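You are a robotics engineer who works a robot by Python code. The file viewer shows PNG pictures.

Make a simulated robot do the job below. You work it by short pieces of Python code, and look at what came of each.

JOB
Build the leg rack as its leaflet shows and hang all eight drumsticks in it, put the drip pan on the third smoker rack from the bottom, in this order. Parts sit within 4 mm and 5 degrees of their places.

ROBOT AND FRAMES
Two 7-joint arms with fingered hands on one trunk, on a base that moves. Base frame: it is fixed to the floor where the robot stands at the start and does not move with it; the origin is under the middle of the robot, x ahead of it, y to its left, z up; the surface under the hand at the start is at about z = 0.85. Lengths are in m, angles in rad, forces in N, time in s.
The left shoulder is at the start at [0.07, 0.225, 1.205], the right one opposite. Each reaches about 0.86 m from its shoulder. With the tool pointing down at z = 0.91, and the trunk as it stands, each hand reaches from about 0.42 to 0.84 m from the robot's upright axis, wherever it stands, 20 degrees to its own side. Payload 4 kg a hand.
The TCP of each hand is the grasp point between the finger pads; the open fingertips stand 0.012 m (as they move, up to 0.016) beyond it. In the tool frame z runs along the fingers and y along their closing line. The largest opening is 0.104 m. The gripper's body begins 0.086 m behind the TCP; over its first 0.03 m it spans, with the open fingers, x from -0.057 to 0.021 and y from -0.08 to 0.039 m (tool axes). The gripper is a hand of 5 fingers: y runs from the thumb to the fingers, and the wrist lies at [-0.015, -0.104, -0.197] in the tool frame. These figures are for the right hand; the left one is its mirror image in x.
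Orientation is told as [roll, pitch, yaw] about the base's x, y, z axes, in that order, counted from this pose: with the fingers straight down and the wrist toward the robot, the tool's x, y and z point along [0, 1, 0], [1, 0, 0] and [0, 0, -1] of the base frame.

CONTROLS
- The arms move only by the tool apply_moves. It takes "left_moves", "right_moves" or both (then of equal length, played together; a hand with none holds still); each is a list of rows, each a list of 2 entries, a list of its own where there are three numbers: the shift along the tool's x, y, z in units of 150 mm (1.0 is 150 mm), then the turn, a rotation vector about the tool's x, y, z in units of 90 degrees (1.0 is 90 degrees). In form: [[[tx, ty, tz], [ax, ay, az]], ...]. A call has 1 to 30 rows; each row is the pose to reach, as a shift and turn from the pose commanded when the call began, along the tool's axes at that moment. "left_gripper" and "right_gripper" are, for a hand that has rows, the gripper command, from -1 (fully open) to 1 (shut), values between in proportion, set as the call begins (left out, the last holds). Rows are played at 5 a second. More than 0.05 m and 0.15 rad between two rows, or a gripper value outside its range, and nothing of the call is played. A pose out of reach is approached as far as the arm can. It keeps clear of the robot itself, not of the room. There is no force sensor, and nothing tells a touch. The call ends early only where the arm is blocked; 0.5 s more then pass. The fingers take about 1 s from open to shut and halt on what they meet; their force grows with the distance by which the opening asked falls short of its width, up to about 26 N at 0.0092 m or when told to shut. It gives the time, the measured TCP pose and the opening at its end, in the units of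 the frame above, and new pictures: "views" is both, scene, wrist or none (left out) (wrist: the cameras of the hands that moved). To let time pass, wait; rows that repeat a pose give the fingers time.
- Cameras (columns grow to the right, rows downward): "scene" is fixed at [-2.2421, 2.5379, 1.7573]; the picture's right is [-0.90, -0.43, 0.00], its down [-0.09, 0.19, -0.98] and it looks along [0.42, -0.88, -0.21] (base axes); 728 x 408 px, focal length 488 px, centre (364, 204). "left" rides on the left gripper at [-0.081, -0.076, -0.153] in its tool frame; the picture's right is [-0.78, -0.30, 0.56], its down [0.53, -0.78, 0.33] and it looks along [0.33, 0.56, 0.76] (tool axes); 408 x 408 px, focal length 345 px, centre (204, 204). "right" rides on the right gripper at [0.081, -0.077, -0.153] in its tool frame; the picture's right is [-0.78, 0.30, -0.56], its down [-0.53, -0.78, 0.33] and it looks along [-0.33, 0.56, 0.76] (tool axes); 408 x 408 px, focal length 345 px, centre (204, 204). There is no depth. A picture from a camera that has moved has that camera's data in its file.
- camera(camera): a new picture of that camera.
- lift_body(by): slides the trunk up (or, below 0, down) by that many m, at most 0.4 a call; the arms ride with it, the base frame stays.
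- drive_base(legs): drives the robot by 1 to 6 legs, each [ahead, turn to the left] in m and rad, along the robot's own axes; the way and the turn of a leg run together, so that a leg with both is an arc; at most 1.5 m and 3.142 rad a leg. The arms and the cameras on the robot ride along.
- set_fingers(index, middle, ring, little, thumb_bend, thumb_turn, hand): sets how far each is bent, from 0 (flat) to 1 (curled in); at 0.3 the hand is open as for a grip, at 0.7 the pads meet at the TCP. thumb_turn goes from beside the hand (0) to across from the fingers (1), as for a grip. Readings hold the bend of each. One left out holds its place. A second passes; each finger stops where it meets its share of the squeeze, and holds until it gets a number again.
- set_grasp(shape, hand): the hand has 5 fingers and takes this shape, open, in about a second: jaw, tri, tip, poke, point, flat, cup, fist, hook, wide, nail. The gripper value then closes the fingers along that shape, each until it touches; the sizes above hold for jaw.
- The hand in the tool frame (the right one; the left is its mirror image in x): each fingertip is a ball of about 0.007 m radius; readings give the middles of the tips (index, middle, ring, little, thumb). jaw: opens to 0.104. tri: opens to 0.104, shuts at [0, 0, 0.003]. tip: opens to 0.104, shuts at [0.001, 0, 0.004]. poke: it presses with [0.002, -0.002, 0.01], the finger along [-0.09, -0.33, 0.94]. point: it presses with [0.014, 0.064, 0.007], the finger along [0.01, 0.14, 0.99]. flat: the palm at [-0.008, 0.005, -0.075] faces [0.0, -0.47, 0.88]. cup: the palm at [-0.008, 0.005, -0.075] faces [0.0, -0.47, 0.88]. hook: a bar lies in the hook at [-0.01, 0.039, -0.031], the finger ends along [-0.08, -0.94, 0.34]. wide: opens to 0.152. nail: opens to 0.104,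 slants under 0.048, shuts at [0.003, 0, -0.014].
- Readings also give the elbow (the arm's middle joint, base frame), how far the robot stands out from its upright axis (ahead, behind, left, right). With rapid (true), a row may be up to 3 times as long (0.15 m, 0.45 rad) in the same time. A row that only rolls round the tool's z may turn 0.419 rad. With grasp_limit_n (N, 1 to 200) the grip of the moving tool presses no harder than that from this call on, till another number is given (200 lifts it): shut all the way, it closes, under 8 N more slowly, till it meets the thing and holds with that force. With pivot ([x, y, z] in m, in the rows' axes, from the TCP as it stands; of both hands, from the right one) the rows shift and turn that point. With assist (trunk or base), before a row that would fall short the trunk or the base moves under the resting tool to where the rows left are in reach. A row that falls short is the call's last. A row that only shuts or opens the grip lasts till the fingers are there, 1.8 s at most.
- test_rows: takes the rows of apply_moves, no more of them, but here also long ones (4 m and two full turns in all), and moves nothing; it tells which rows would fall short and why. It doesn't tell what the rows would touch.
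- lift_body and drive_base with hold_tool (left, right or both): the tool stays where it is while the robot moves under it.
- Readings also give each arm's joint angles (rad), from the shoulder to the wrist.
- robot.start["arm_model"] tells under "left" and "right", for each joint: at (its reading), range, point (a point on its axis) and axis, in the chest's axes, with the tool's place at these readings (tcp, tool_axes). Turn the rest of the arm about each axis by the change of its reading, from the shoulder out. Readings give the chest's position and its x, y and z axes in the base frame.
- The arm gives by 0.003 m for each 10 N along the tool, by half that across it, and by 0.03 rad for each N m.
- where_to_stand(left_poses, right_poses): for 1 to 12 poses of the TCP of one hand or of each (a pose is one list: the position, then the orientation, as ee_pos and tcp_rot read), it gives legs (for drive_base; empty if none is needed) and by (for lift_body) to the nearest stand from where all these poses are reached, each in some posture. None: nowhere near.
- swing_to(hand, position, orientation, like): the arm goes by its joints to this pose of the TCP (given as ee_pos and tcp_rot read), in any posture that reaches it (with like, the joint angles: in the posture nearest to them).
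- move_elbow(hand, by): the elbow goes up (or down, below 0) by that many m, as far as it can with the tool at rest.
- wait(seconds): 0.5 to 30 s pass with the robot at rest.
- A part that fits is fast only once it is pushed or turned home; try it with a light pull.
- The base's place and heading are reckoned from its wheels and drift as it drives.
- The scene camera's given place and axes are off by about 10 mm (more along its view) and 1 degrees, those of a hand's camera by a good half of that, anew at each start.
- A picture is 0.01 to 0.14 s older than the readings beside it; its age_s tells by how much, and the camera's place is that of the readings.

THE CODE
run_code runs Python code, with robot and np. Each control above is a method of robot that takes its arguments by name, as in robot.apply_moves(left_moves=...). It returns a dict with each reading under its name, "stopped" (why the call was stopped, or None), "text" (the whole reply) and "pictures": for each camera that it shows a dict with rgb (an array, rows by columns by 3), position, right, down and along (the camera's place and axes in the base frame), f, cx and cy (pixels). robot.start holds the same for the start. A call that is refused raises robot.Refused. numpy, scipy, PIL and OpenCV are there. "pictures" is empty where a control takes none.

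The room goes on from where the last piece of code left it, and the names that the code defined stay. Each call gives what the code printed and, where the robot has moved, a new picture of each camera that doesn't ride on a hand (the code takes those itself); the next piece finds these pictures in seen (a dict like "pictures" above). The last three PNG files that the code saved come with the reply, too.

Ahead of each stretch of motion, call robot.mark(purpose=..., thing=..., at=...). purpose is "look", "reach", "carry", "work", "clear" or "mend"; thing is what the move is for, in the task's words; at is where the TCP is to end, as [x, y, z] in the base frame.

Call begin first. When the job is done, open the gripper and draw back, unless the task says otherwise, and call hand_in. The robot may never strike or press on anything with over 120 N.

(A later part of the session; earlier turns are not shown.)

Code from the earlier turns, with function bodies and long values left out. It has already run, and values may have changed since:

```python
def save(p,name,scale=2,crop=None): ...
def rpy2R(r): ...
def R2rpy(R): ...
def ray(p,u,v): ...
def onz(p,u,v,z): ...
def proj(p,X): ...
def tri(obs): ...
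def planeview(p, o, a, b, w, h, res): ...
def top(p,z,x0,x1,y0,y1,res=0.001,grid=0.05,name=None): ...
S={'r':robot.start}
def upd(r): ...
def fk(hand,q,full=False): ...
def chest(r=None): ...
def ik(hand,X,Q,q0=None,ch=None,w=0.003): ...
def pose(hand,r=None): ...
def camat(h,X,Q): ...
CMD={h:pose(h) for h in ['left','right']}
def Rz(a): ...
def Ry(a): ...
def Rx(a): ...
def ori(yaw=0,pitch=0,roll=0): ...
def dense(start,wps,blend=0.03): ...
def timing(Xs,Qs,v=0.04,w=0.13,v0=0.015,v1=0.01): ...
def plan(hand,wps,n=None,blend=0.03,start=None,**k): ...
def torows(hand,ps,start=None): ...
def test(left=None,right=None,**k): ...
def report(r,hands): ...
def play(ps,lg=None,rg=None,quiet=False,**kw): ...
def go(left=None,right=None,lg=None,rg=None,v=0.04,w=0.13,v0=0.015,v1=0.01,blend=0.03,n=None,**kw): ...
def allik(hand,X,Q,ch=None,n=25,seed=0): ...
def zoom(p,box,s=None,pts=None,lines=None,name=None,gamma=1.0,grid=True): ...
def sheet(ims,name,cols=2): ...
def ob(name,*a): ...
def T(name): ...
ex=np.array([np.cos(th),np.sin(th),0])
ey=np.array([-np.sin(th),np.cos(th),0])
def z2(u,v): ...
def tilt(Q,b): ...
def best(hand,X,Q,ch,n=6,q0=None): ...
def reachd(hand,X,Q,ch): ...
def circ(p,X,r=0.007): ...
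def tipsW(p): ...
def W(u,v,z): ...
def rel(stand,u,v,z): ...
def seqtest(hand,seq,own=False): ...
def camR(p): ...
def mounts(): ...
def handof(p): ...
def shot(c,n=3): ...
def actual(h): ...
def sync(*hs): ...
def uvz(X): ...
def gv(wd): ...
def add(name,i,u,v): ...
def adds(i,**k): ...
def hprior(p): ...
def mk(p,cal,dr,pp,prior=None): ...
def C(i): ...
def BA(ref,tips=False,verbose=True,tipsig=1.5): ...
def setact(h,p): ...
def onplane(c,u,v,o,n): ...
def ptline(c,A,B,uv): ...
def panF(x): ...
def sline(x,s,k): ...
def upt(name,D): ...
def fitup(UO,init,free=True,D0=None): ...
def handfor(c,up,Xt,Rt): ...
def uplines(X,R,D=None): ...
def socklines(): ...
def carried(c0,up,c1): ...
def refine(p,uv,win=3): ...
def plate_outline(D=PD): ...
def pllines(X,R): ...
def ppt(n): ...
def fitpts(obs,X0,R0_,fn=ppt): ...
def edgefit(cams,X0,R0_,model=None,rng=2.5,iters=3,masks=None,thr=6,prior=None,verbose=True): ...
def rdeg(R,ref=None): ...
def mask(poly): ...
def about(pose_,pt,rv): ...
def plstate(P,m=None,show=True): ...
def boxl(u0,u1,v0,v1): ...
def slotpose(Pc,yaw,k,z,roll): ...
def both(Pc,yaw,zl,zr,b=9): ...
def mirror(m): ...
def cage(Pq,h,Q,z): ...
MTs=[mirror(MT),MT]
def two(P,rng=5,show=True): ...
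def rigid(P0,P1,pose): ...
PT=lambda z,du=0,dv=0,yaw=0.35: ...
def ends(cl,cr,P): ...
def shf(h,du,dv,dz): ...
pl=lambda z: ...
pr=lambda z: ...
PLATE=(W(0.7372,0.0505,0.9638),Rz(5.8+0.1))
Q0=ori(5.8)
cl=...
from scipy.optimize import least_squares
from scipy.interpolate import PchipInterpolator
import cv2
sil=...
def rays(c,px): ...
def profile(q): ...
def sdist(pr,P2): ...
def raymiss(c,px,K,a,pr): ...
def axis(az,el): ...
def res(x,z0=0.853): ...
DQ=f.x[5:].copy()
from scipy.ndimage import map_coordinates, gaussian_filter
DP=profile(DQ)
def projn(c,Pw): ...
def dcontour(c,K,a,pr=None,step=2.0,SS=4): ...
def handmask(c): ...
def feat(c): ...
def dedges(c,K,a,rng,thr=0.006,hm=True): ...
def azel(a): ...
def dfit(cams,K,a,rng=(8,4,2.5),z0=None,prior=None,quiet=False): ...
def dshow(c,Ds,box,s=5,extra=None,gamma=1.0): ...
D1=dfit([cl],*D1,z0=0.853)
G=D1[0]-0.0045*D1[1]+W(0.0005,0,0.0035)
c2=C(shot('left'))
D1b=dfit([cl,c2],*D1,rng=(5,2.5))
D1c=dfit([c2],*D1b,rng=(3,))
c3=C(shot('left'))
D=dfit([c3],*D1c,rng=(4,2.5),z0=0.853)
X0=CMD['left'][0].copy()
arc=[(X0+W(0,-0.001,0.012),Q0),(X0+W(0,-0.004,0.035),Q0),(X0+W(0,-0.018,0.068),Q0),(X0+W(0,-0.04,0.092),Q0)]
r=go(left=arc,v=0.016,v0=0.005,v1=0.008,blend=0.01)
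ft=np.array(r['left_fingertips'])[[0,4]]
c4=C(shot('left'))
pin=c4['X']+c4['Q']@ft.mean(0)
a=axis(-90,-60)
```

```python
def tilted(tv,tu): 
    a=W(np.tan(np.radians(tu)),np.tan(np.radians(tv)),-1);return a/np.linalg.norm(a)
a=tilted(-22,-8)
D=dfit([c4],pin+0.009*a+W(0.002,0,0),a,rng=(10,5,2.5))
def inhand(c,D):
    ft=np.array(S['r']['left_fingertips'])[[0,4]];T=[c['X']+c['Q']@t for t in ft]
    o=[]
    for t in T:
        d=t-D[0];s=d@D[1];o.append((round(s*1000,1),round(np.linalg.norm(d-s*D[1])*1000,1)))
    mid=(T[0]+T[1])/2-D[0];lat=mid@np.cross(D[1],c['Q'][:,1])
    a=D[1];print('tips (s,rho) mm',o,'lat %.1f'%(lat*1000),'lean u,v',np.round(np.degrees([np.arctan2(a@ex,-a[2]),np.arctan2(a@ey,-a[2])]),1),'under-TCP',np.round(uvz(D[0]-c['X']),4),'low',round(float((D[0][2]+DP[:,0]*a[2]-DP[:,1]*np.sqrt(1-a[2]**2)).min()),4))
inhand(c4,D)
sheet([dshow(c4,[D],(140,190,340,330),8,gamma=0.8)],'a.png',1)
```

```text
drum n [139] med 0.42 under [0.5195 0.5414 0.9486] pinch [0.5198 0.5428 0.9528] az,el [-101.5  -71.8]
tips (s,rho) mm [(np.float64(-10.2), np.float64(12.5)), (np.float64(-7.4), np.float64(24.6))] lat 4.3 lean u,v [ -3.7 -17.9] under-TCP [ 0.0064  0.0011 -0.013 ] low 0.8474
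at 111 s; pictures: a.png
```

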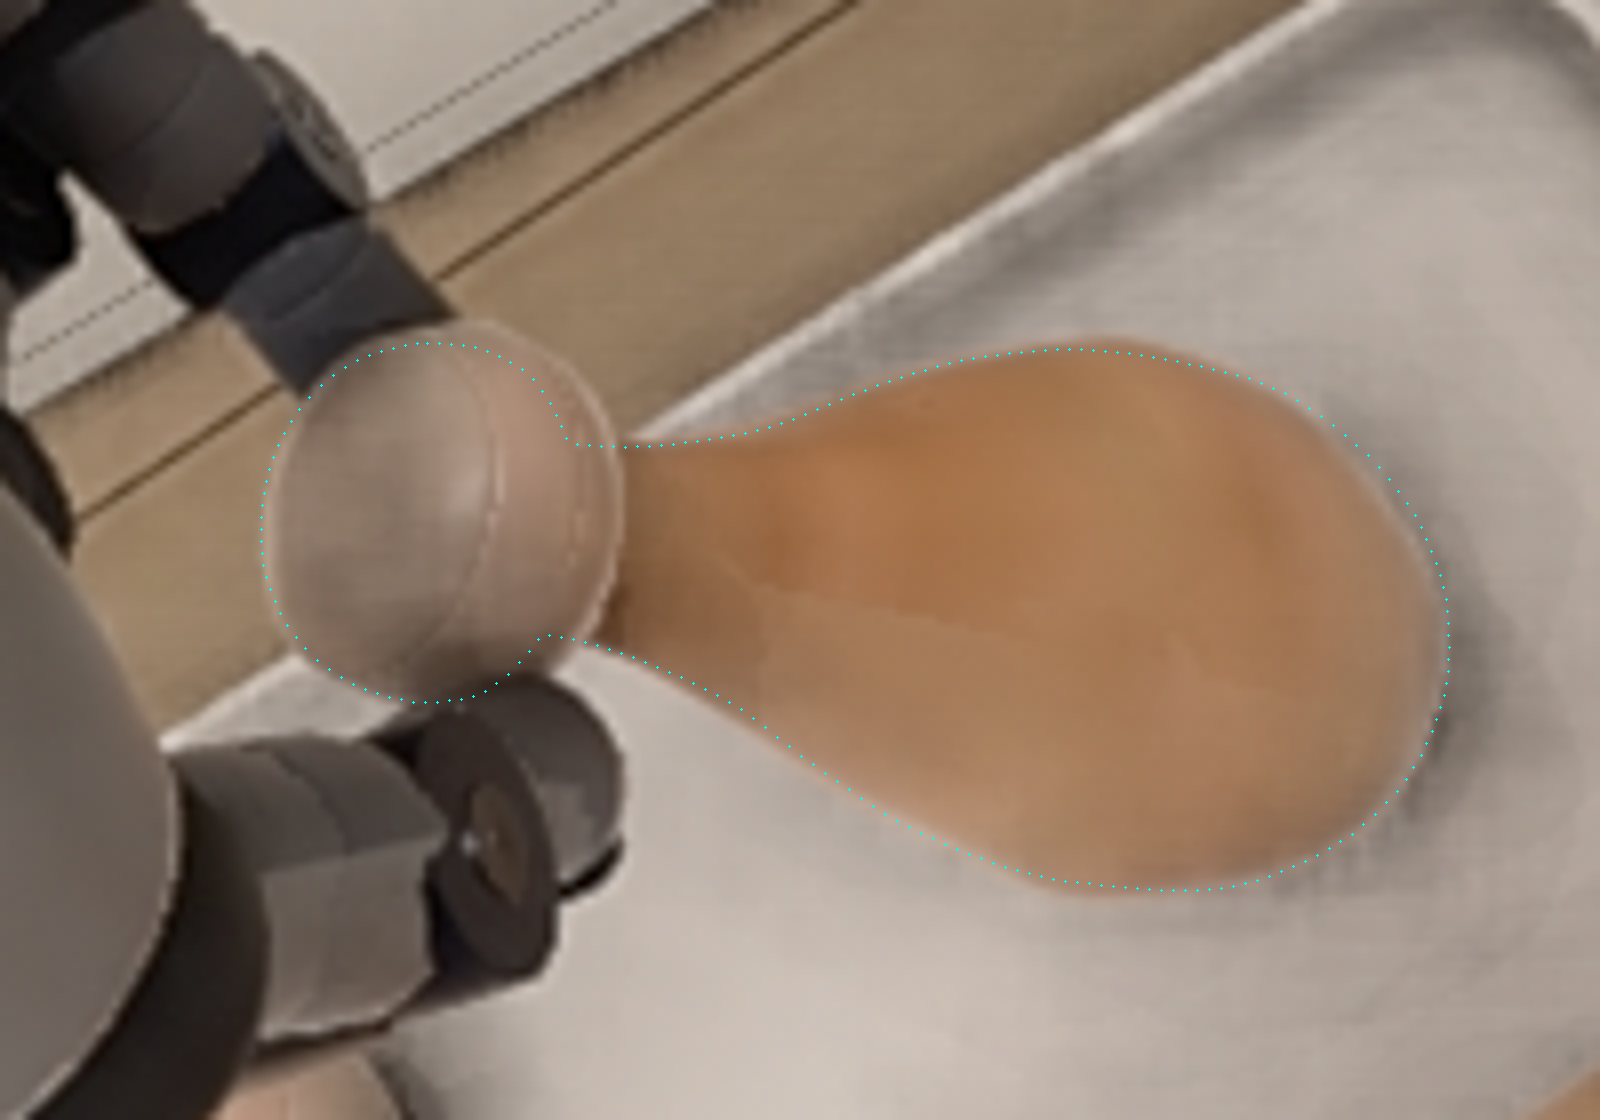

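```python
k4=np.array([(270,520),(287,440),(332,377),(400,334),(470,322),(538,340),(593,396),(618,460),(621,530),(603,600),(564,654),(500,687),(430,698),(360,688),(307,653),(277,590)],float)/8+[140,190]
k3=np.array([(272,530),(284,470),(323,418),(370,391),(420,383),(463,398),(585,590),(582,625),(553,667),(500,695),(440,709),(390,702),(333,662),(289,595)],float)/7+[130,180]
k1=sil[:15]
def kprof(q):
    hk,r0,r1,r2,r3,r4,dome=q
    f=PchipInterpolator(-hk*np.array([1,0.75,0.5,0.25,0]),[r0,r1,r2,r3,r4]);ss=np.linspace(-hk,0,12)
    return np.array([(-hk-dome,0)]+list(zip(ss,f(ss))))
def prof2(kq,q):
    p=profile(q);return np.vstack([kprof(kq),p[13:]])
def body(c,K,a,g=3):
    e=dedges(c,K,a,g);kc=projn(c,K-0.007*a)[0];rad=c['f']*0.019/np.linalg.norm(K-c['position'])
    return e[np.linalg.norm(e-kc,axis=1)>rad][::3]
D3=dfit([c3],*D1c,rng=(4,2.5),z0=0.853)
obs=[(cl,k1,body(cl,*D1b),0),(c2,np.zeros((0,2)),body(c2,*D1b),0),(c3,k3,body(c3,*D3),1),(c4,k4,body(c4,*D),2)]
kq0=np.array([0.015,0.009,0.0118,0.013,0.0132,0.011,0.0005])
def unpack(x):
    Ps=[(W(*x[0:3]),axis(x[3],x[4])),(W(*x[5:8]),axis(x[8],x[9])),(W(*x[10:13]),tilted(x[13],x[14]))]
    q=DQ.copy();q[4:]=x[22:]
    return Ps,x[15:22],q
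def res(x):
    Ps,kq,q=unpack(x);pr=prof2(kq,q);kp=np.vstack([kprof(kq),[(1e-5,0)]]);o=[]
    for c,k,b,i in obs:
        if len(k):o.append(raymiss(c,k,*Ps[i],kp)*2000)
        o.append(raymiss(c,b,*Ps[i],pr)*1000)
    for j,(K,a) in enumerate(Ps):
        low=K[2]+pr[:,0]*a[2]-pr[:,1]*np.sqrt(1-a[2]**2)
        o.append(np.array([low[20:].min()-0.853]+([low[:13].min()-0.853] if j<2 else []))*2000)
    o+= [(kq-kq0)*100,(q[4:]-DQ[4:])*200]
    return np.concatenate(o)
x0=np.r_[uvz(D1b[0]),azel(D1b[1]),uvz(D3[0]),azel(D3[1]),uvz(D[0]+W(-0.003,0,0.005)),-18,-4,kq0,DQ[4:]]
xs=np.r_[[.001]*3,1,1,[.001]*3,1,1,[.001]*3,1,1,[.001]*19]
f=least_squares(res,x0,x_scale=xs,loss='soft_l1',f_scale=0.7,max_nfev=25)
Ps,kq,q=unpack(f.x);print(np.round(f.x,4),np.median(np.abs(f.fun)))
DPold=DP;DP=prof2(kq,q);KP=np.vstack([kprof(kq),[(1e-5,0)]])
inhand(c4,Ps[2])
sheet([dshow(c4,[Ps[2]],(140,190,340,330),5,gamma=0.8),dshow(c3,[Ps[1]],(130,180,290,320),5,gamma=0.8)],'a.png',2)
```

```text
drum n [231] med 0.30 under [0.5143 0.5763 0.8669] pinch [0.5143 0.5808 0.8663] az,el [-90.3   7.8]
[  0.5121   0.5754   0.867  -89.0294   8.4586   0.5144   0.5756   0.8676 -90.6644   7.6803   0.5159   0.5364   0.954  -15.4436  -2.6417   0.0142
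   0.0095   0.0123   0.0132   0.0131   0.0117   0.0003   0.0071   0.0076   0.0077   0.0091   0.0117   0.0166   0.0212   0.0236   0.0229   0.0211
   0.1043   0.013 ] 0.2802249031642128
tips (s,rho) mm [(np.float64(-6.4), np.float64(15.6)), (np.float64(-4.2), np.float64(20.5))] lat -2.3 lean u,v [ -2.6 -15.4] under-TCP [ 0.0027 -0.004  -0.0075] low 0.853
at 111 s; pictures: a.png
```

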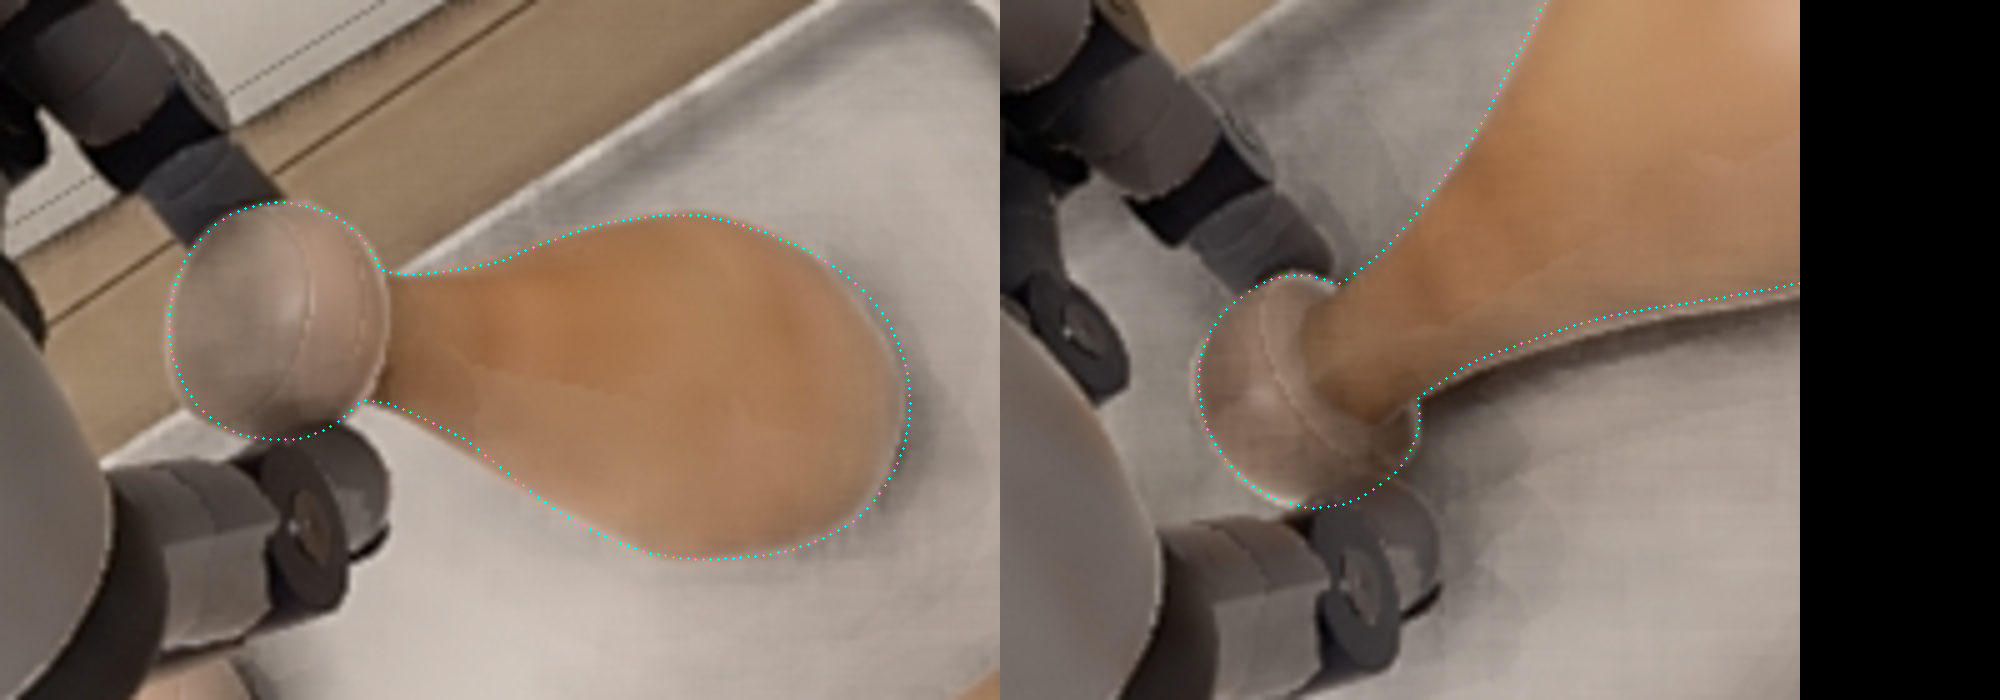

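```python
def knobedges(c,K,a,rng):
    # the knob's own outline, by brightness and colour steps
    p,n=dcontour(c,K,a,pr=KP,step=1.5);M=handmask(c)
    im=gaussian_filter(c['rgb'].astype(float),(0.5,0.5,0));ts=np.arange(-rng,rng+.01,0.25);out=[]
    for pi,ni in zip(p,n):
        q=pi+ts[:,None]*ni
        if q.min()<1 or q.max()>407: continue
        v=np.stack([map_coordinates(im[...,k],[q[:,1]-.5,q[:,0]-.5],order=1) for k in range(3)],1)
        g=np.linalg.norm(np.gradient(v,0.25,axis=0),axis=1)*np.exp(-0.5*(ts/rng)**2);j=g.argmax()
        if g[j]>7 and 0<j<len(ts)-1: out.append(q[j])
    return np.array(out).reshape(-1,2)
def dfit2(cams,K,a,rng=(7,4,2.5),tips=None,quiet=False,z0=None):
    K=K.copy();a=a.copy()
    for g in rng:
        Es=[(body(c,K,a,g),knobedges(c,K,a,min(g,5))[::2]) for c in cams]
        e1=np.cross(a,[0.3,0.5,0.81]);e1/=np.linalg.norm(e1);e2=np.cross(a,e1)
        def pose(x):
            b=a+x[3]*0.02*e1+x[4]*0.02*e2;return K+x[:3]*0.001,b/np.linalg.norm(b)
        def rs(x):
            k,b=pose(x);o=[]
            for c,(e,kn) in zip(cams,Es):
                if len(e):o.append(raymiss(c,e,k,b,DP)*1000)
                if len(kn):o.append(raymiss(c,kn,k,b,KP)*1000)
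            if tips is not None:
                rr=[np.linalg.norm((t-k)-((t-k)@b)*b) for t in tips];o.append(np.array([(rr[0]-rr[1])*600]))
            if z0 is not None:
                low=k[2]+DP[:,0]*b[2]-DP[:,1]*np.sqrt(1-b[2]**2);o.append(np.array([low[:13].min()-z0,low[20:].min()-z0])*3000)
            o.append(x*0.05);return np.concatenate(o)
        f=least_squares(rs,np.zeros(5),loss='soft_l1',f_scale=0.6,max_nfev=12);K,a=pose(f.x)
    if not quiet: print('drum n',[(len(e),len(k)) for e,k in Es],'med %.2f'%np.median(np.abs(f.fun[:-5])),'under',uvz(K),'az,el',np.round(azel(a),1))
    return K,a
def tipsw(c,h='left'):
    return [c['X']+c['Q']@t for t in np.array(S['r'][h+'_fingertips'])[[0,4]]]
r=go(left=[(X0+W(0,-0.058,0.105),Q0),(X0+W(0,-0.075,0.128),Q0)],v=0.016,v0=0.008,v1=0.008,blend=0.01)
c5=C(shot('left'))
a=tilted(-6,-2)
D=dfit2([c5],c5['X']+W(0.002,-0.003,-0.008),a,rng=(10,6,3,2),tips=tipsw(c5))
inhand(c5,D)
sheet([dshow(c5,[D],(140,190,340,350),7,gamma=0.8)],'a.png',1)
```

```text
left t=112.5 [0.4598 0.5553 0.9974] err mm [-0.9  1.7 -0.7] deg [0.2 0.1 0.3] w 0.026 q [ 1.67  1.84 -1.77  2.03  1.35 -0.87  0.25] elb [0.04 0.57 1.22]
drum n [(30, 43)] med 0.26 under [0.5145 0.4998 0.9934] az,el [-98.3 -76. ]
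tips (s,rho) mm [(np.float64(-3.7), np.float64(18.2)), (np.float64(-1.8), np.float64(18.8))] lat -4.6 lean u,v [ -2.1 -13.9] under-TCP [ 0.0007 -0.0054 -0.0045] low 0.892
at 113 s; pictures: scene, a.png
```

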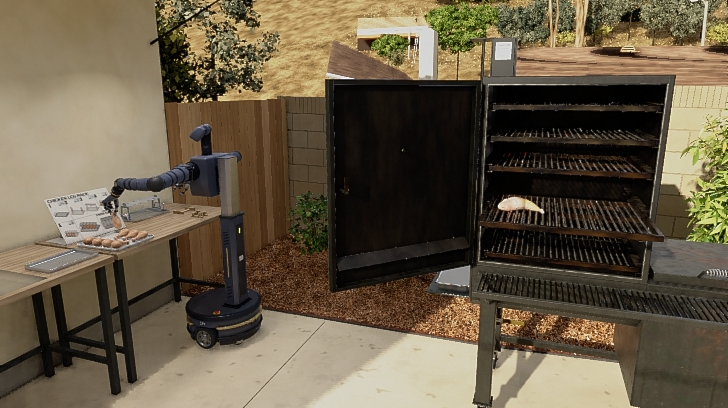

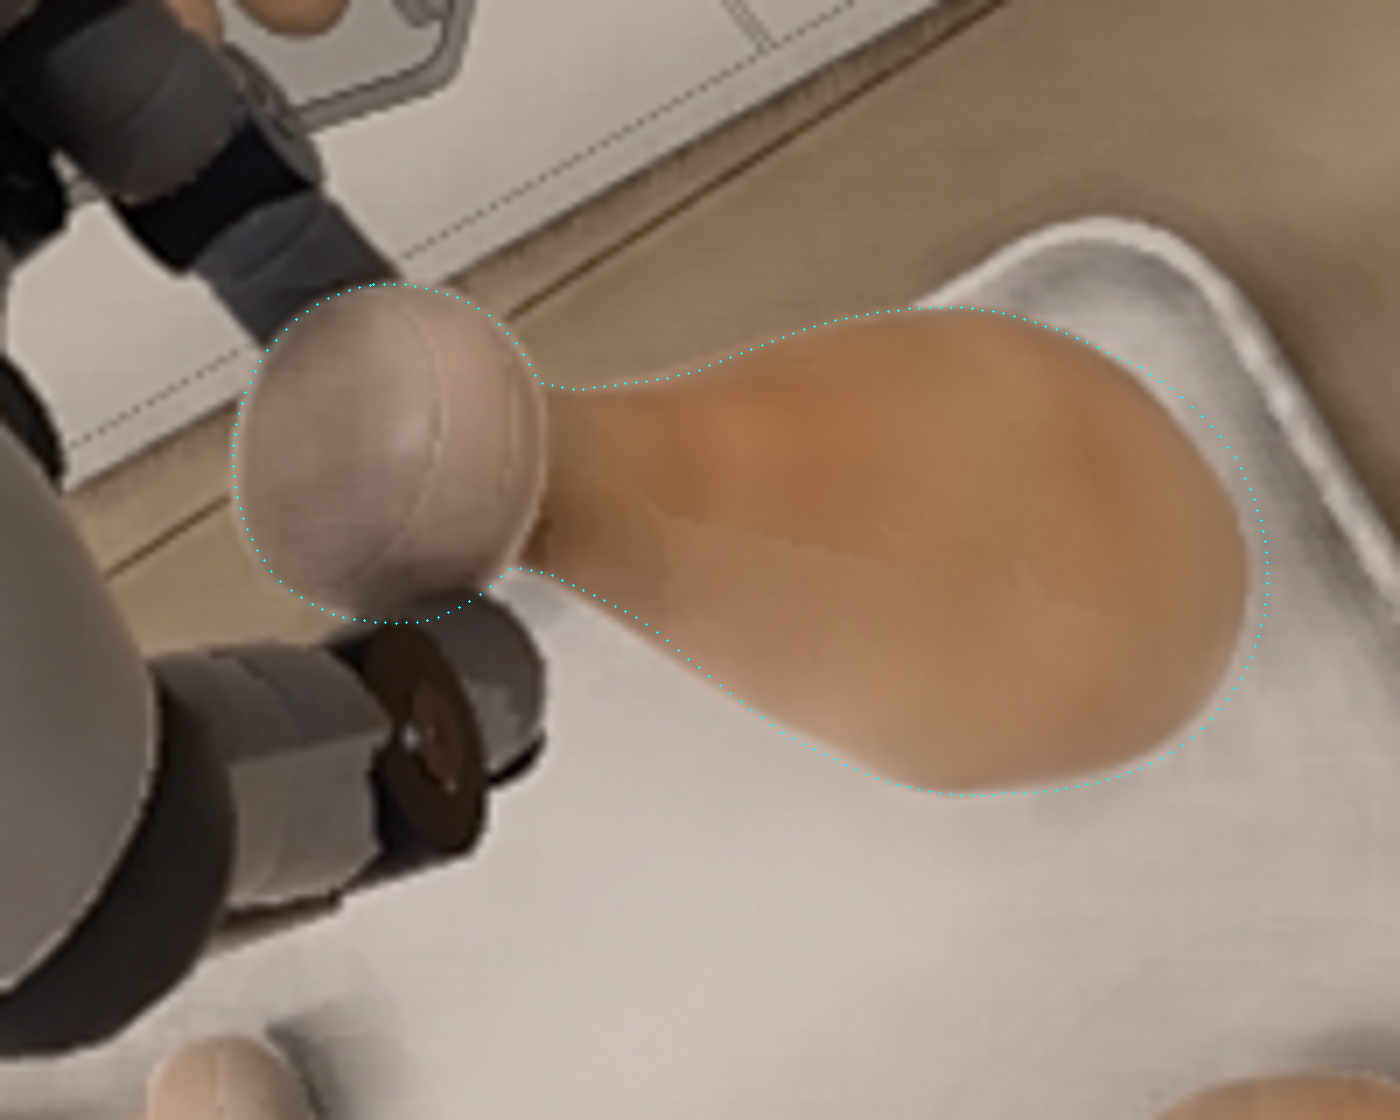

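```python
c=C(75)
for px in [(408,58),(330,105),(260,150),(215,180)]:
    pass
zoom(C(75),(170,20,408,230),6,name='a.png',lines=[np.array([W(u,0.25,0.85),W(u,-0.2,0.85)]) for u in (0.86,0.875,0.89)],gamma=0.7)
def tilthand(roll,pit=0,yaw=5.8): return ori(yaw,pit,roll)
vs=0.0505+0.0955
wl=[(W(0.53,0.36,1.05),tilthand(6)),(W(0.58,0.22,1.09),tilthand(12)),(W(0.70,vs-0.005,1.105),tilthand(14,-3)),(W(0.811,vs,1.095),tilthand(14,-4))]
print(test(left=wl+[(W(0.81,vs,1.0),tilthand(14,-2)),(W(0.767,vs,0.975),tilthand(14,0))]))
print(test(left=wl[:2]+[(W(0.70,-0.045,1.105),tilthand(14,-3)),(W(0.811,-0.045,1.095),tilthand(14,-4)),(W(0.81,-0.045,1.0),tilthand(14,-2)),(W(0.767,-0.045,0.975),tilthand(14,0))]))
print(np.round(uvz(tilthand(14,-4)[:,2]),3))
```

```text
every row is in reach
every row is in reach
[ 0.068  0.242 -0.968]
at 113 s; pictures: scene, a.png
```

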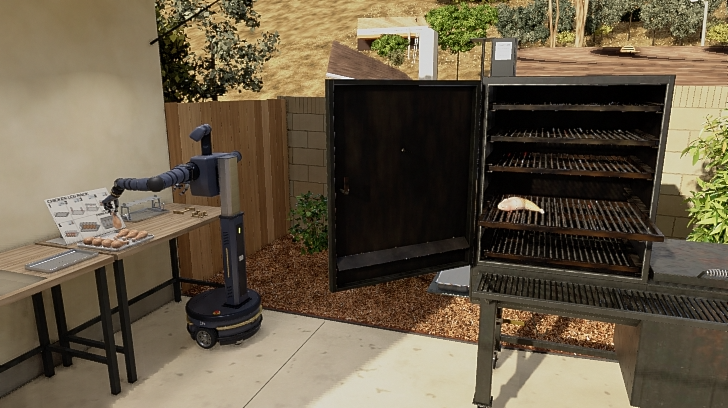

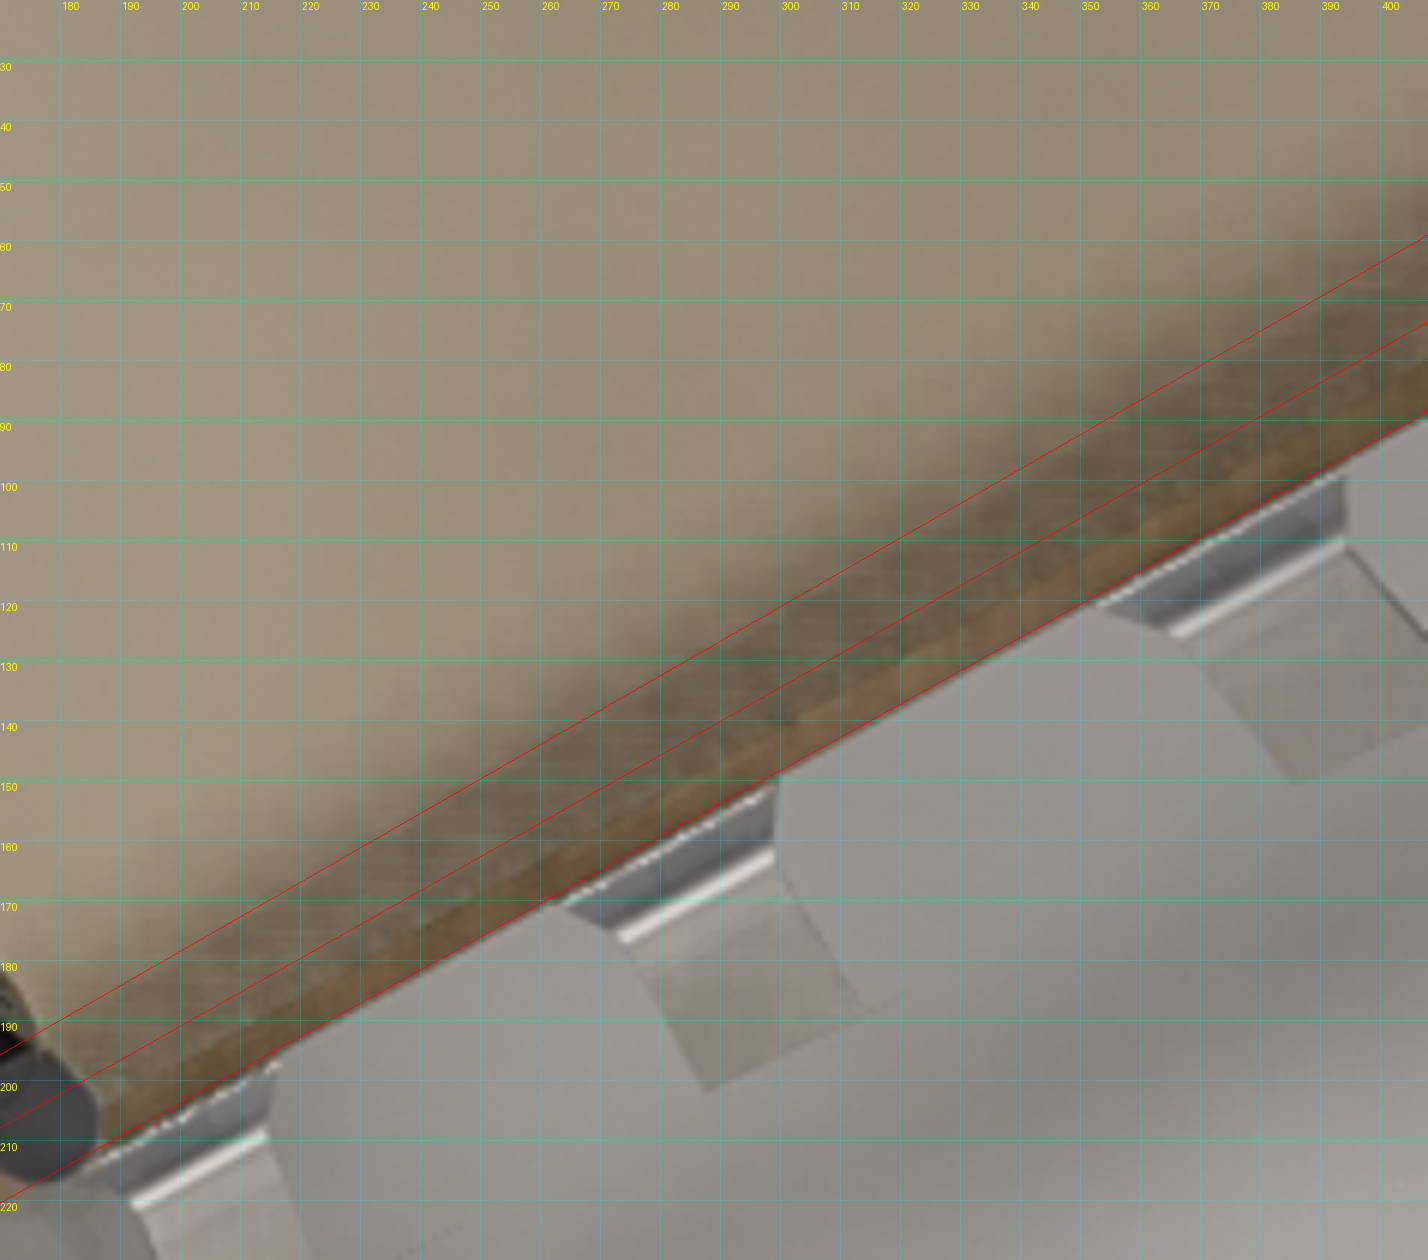

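```python
robot.mark(purpose='carry',thing='drumstick',at=[float(x) for x in W(0.767,vs,0.975)])
def carry(c0,D,c1):
    R=c1['Q']@c0['Q'].T;return (c1['X']+R@(D[0]-c0['X']),R@D[1])
r=go(left=wl[:3]+[(W(0.811,vs-0.001,1.098),tilthand(14,-4)),(W(0.811,vs-0.001,1.07),tilthand(14,-4))],v=0.035,v0=0.01,v1=0.008,blend=0.02)
c6=C(shot('left'));cr=C(shot('right'))
D=carry(c5,D,c6)
sheet([dshow(c6,[D],(130,170,350,390),4,gamma=0.8,extra=pllines(*PLATE)),dshow(cr,[D],(0,0,220,220),4,extra=pllines(*PLATE))],'a.png',2)
D=dfit2([c6,cr],*D,rng=(6,3,2),tips=tipsw(c6));inhand(c6,D)
```

```text
left t=117.0 [0.7914 0.2277 1.0695] err mm [-0.8  1.5 -0.5] deg [ 0.  -0.1  0.2] w 0.0255 q [ 1.69  0.38 -1.7   1.29  0.98 -1.27  0.95] elb [0.45 0.39 1.27]
drum n [(28, 43), (22, 15)] med 0.37 under [0.8119 0.1408 1.064 ] az,el [-16.  -87.8]
tips (s,rho) mm [(np.float64(-3.2), np.float64(18.5)), (np.float64(-2.1), np.float64(17.1))] lat -5.1 lean u,v [ 2.1 -0.6] under-TCP [ 0.001  -0.0051 -0.005 ] low 0.9598
at 117 s; pictures: scene, a.png
```

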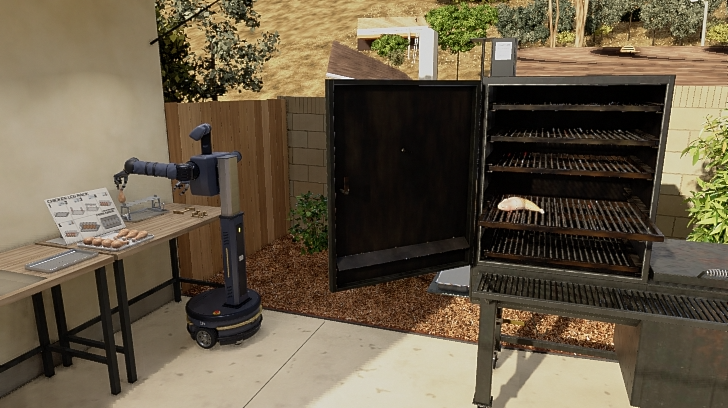

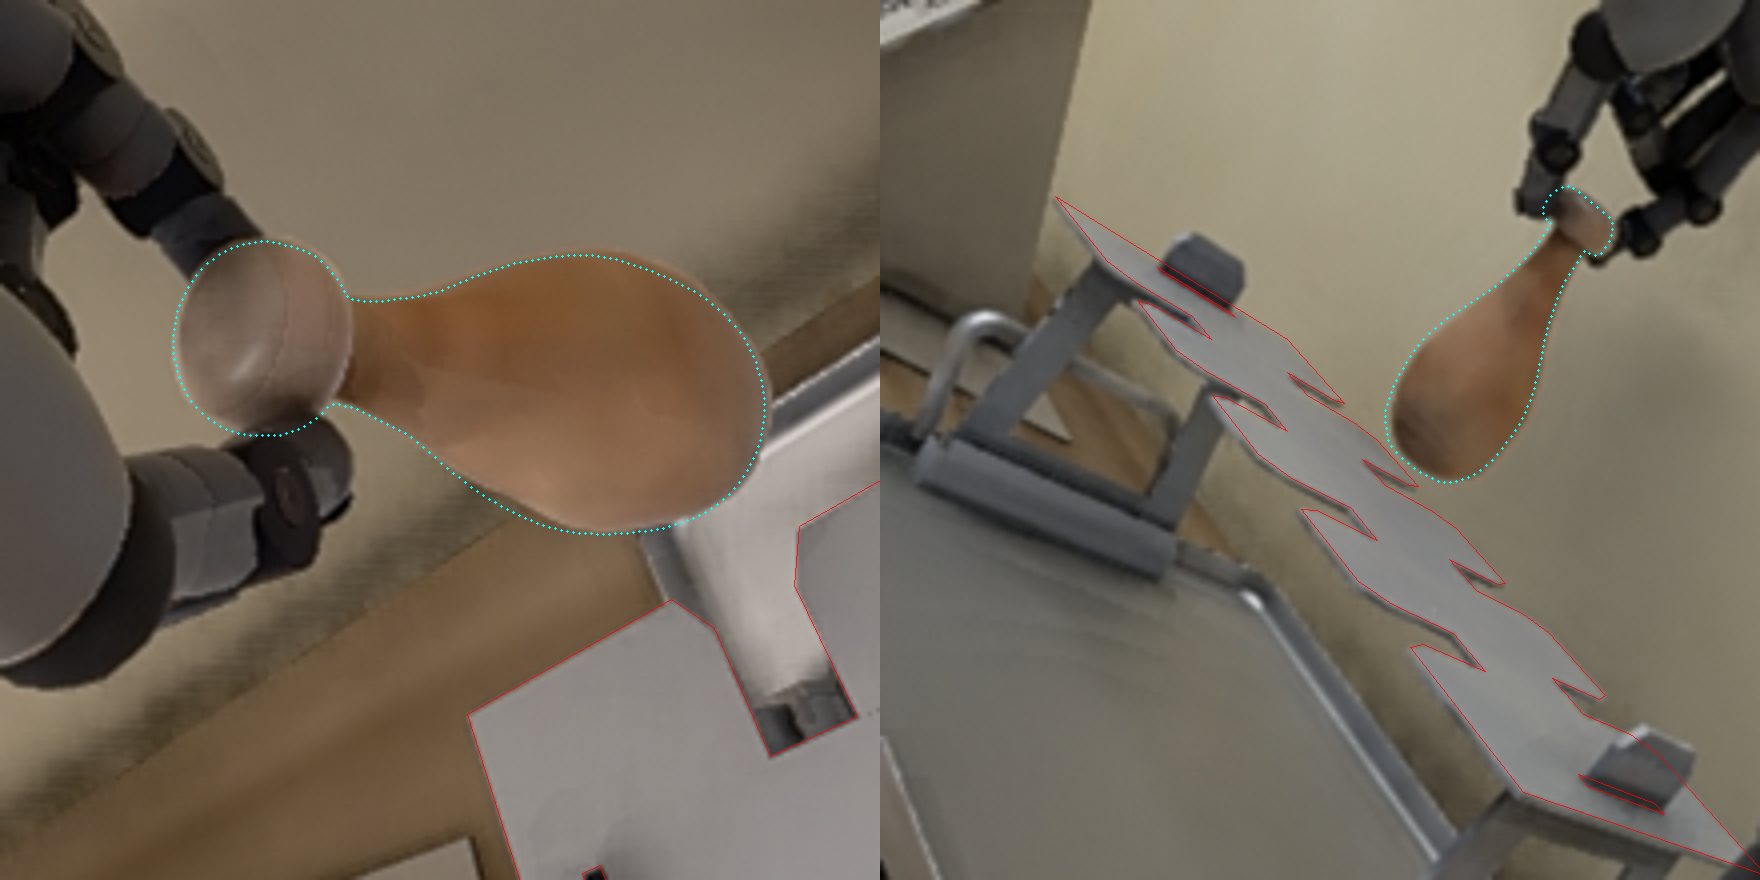

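```python
ve=vs+0.0051-0.0009
r=go(left=[(W(0.811,ve,1.025),tilthand(14,-4)),(W(0.803,ve,0.992),tilthand(14,-2.5)),(W(0.794,ve,0.9765),tilthand(14,-2))],v=0.02,v0=0.008,v1=0.005,blend=0.01)
c7=C(shot('left'));cr=C(shot('right'))
D=carry(c6,D,c7)
def platefit(c):
    m=handmask(c)|(cv2.dilate((feat(c)>0.07).astype(np.uint8),np.ones((7,7),np.uint8))>0)
    return m
print(type(MTs[0]))
sheet([dshow(c7,[D],(130,170,350,390),4,gamma=0.8,extra=pllines(*PLATE)),dshow(cr,[D],(40,30,190,180),6,extra=pllines(*PLATE))],'a.png',2)
print(uvz(D[0]))
```

```text
left t=118.7 [0.7739 0.2338 0.9771] err mm [-0.9  4.1  0.6] deg [-0.1 -0.1  0.2] w 0.0208 q [ 1.57  0.41 -1.78  1.34  0.89 -1.19  1.06] elb [0.44 0.4  1.23]
<class 'numpy.ndarray'>
[0.7945 0.1481 0.9712]
at 119 s; pictures: scene, a.png
```

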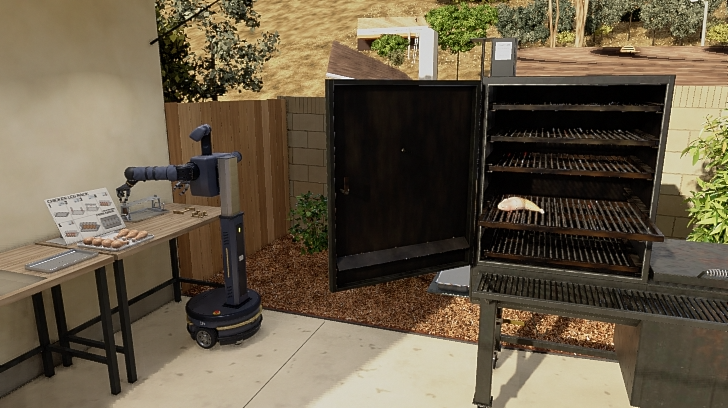

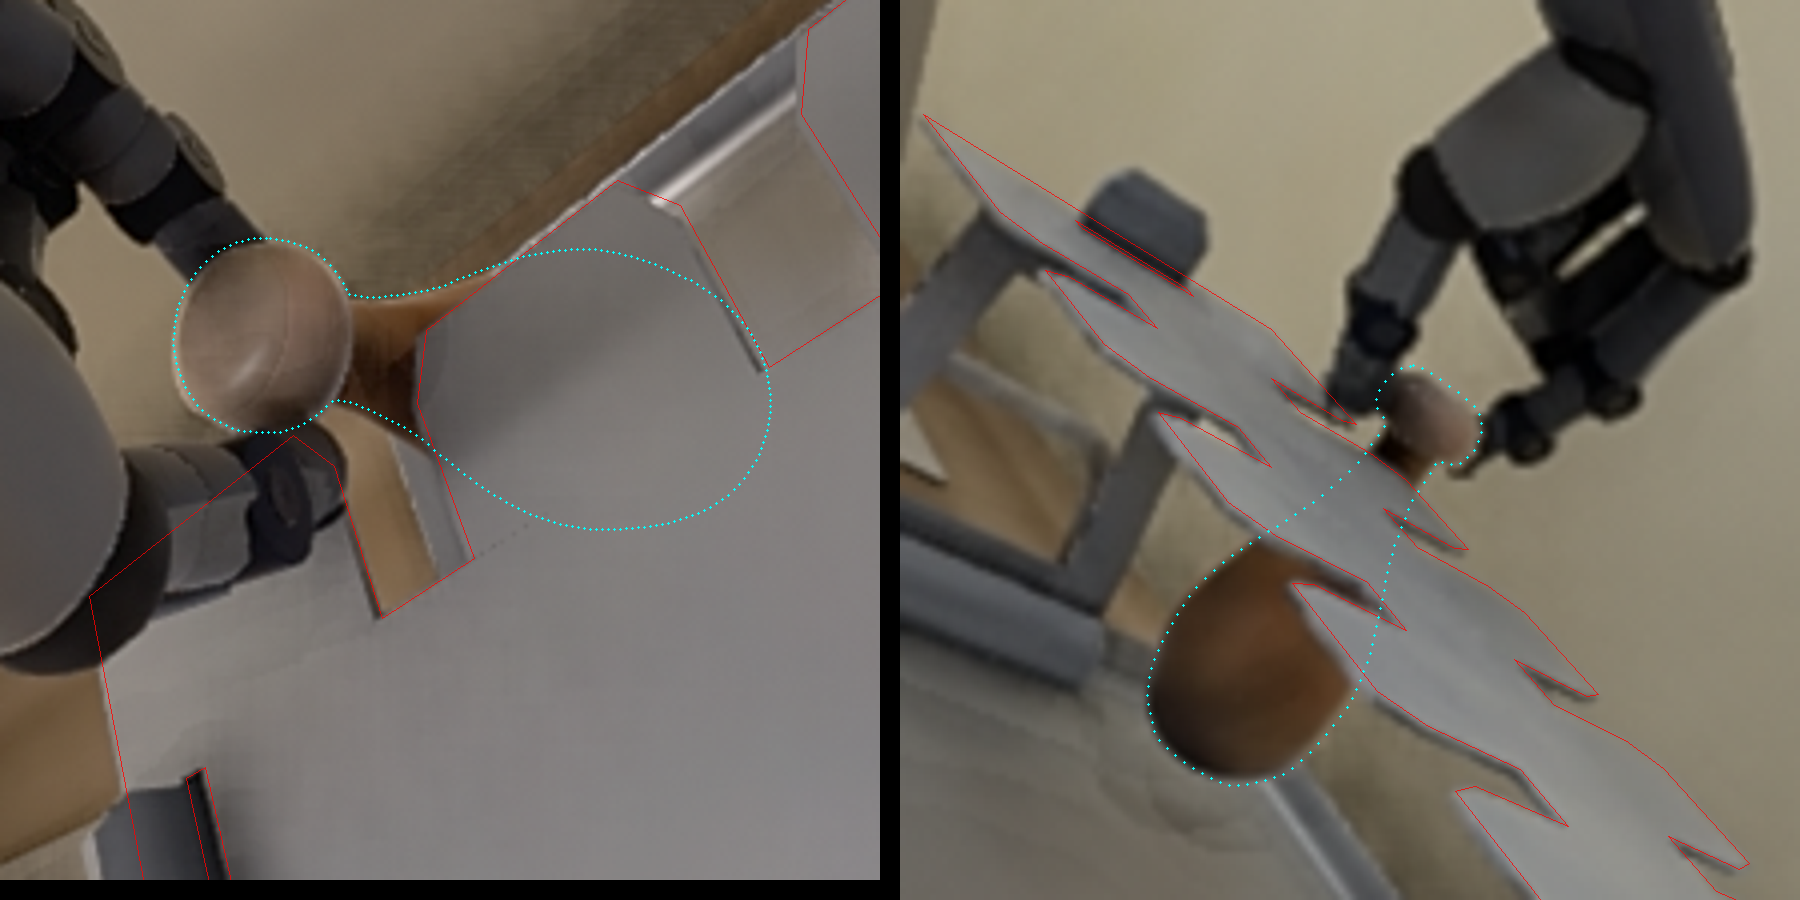

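```python
print(S['r']['left_fingertips'],S['r']['left_bend'],[uvz(t) for t in tipsw(c7)])
r=upd(robot.camera(camera='left')) if False else None
c8=C(shot('left'))
sheet([zoom(c6,(150,200,250,320),6,gamma=0.6,grid=False),zoom(c7,(150,200,250,320),6,gamma=0.6,grid=False),zoom(c8,(150,200,250,320),6,gamma=0.6,grid=False)],'a.png',3)
zoom(cr,(90,60,170,130),14,gamma=0.6,name='b.png',grid=False)
```

```text
[[0.0005, 0.0192, 0.0041], [0.0084, -0.0018, -0.0583], [0.0251, -0.0033, -0.0667], [0.0367, -0.0062, -0.071], [0.0007, -0.0164, 0.0028]] [0.61, 1.0, 1.0, 1.0, 0.64, 1.0] [array([0.813 , 0.1547, 0.9731]), array([0.7774, 0.1545, 0.9731])]
at 119 s; pictures: a.png, b.png
```

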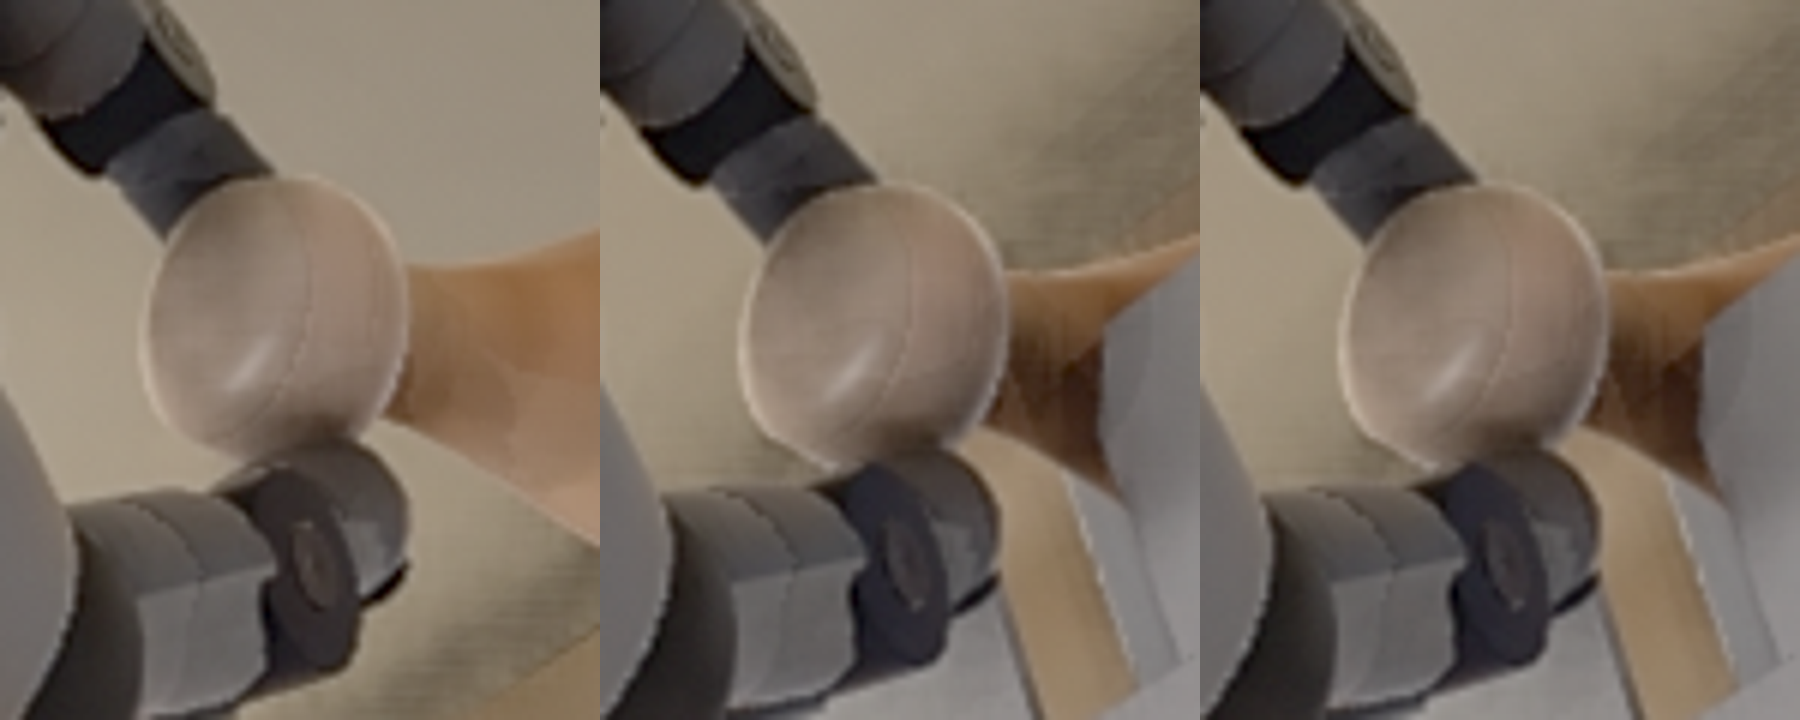

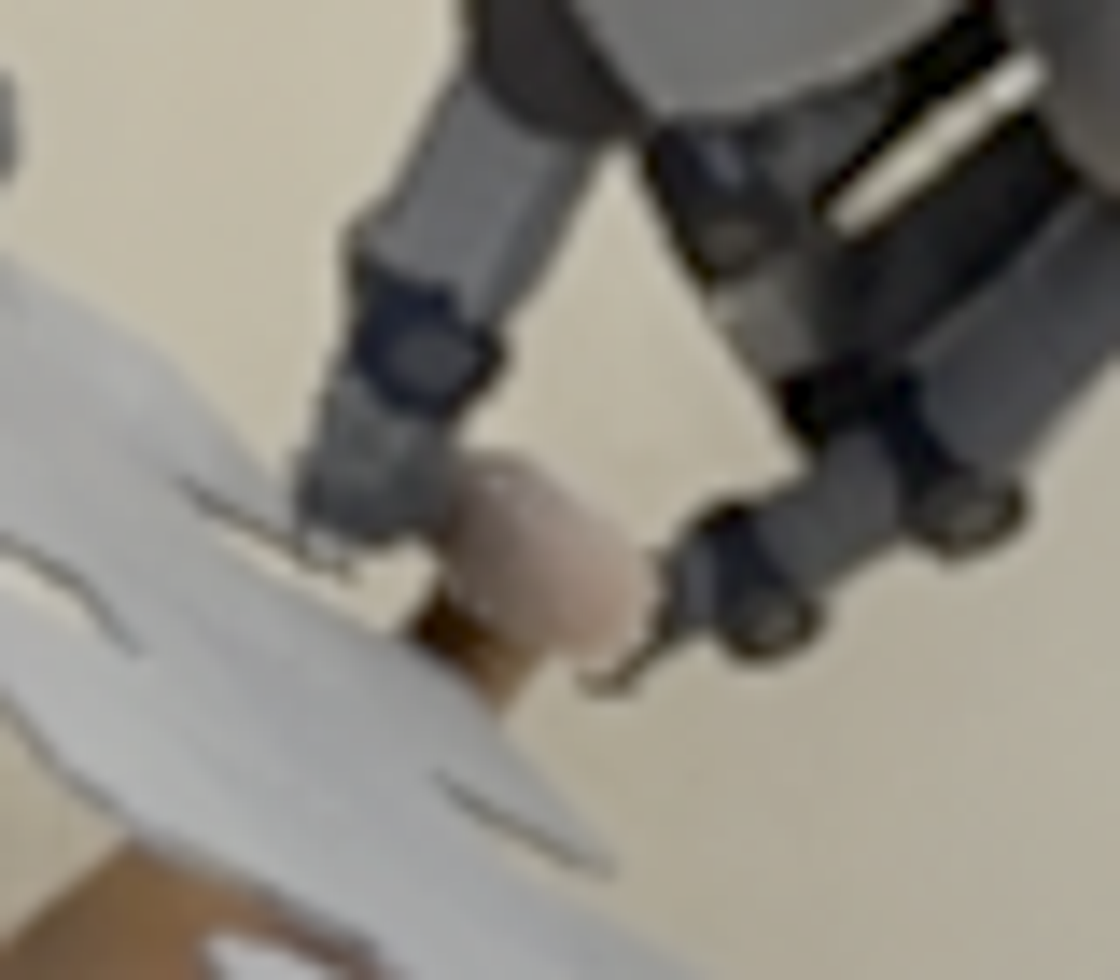

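```python
v2=ve-0.0017
r=go(left=[(W(0.790,v2,0.9782),tilthand(14,-2)),(W(0.772,v2,0.978),tilthand(14,-2)),(W(0.7655,v2,0.9765),tilthand(14,-2))],v=0.008,v0=0.004,v1=0.003,blend=0.003)
c8=C(shot('left'));cr=C(shot('right'))
D=carry(c7,D,c8);print(uvz(D[0]),[uvz(t) for t in tipsw(c8)])
sheet([dshow(c8,[D],(130,170,350,390),4,gamma=0.8,extra=pllines(*PLATE)),dshow(cr,[D],(40,30,190,180),6,extra=pllines(*PLATE))],'a.png',2)
```

```text
left t=119.8 [0.7447 0.2263 0.9761] err mm [-1.9  1.2 -0.4] deg [ 0.  -0.2  0.3] w 0.0211 q [ 1.58  0.46 -1.79  1.48  0.87 -1.24  1.14] elb [0.44 0.41 1.23]
[0.766  0.1446 0.9713] [array([0.7845, 0.1512, 0.9732]), array([0.7491, 0.151 , 0.9729])]
at 120 s; pictures: scene, a.png
```

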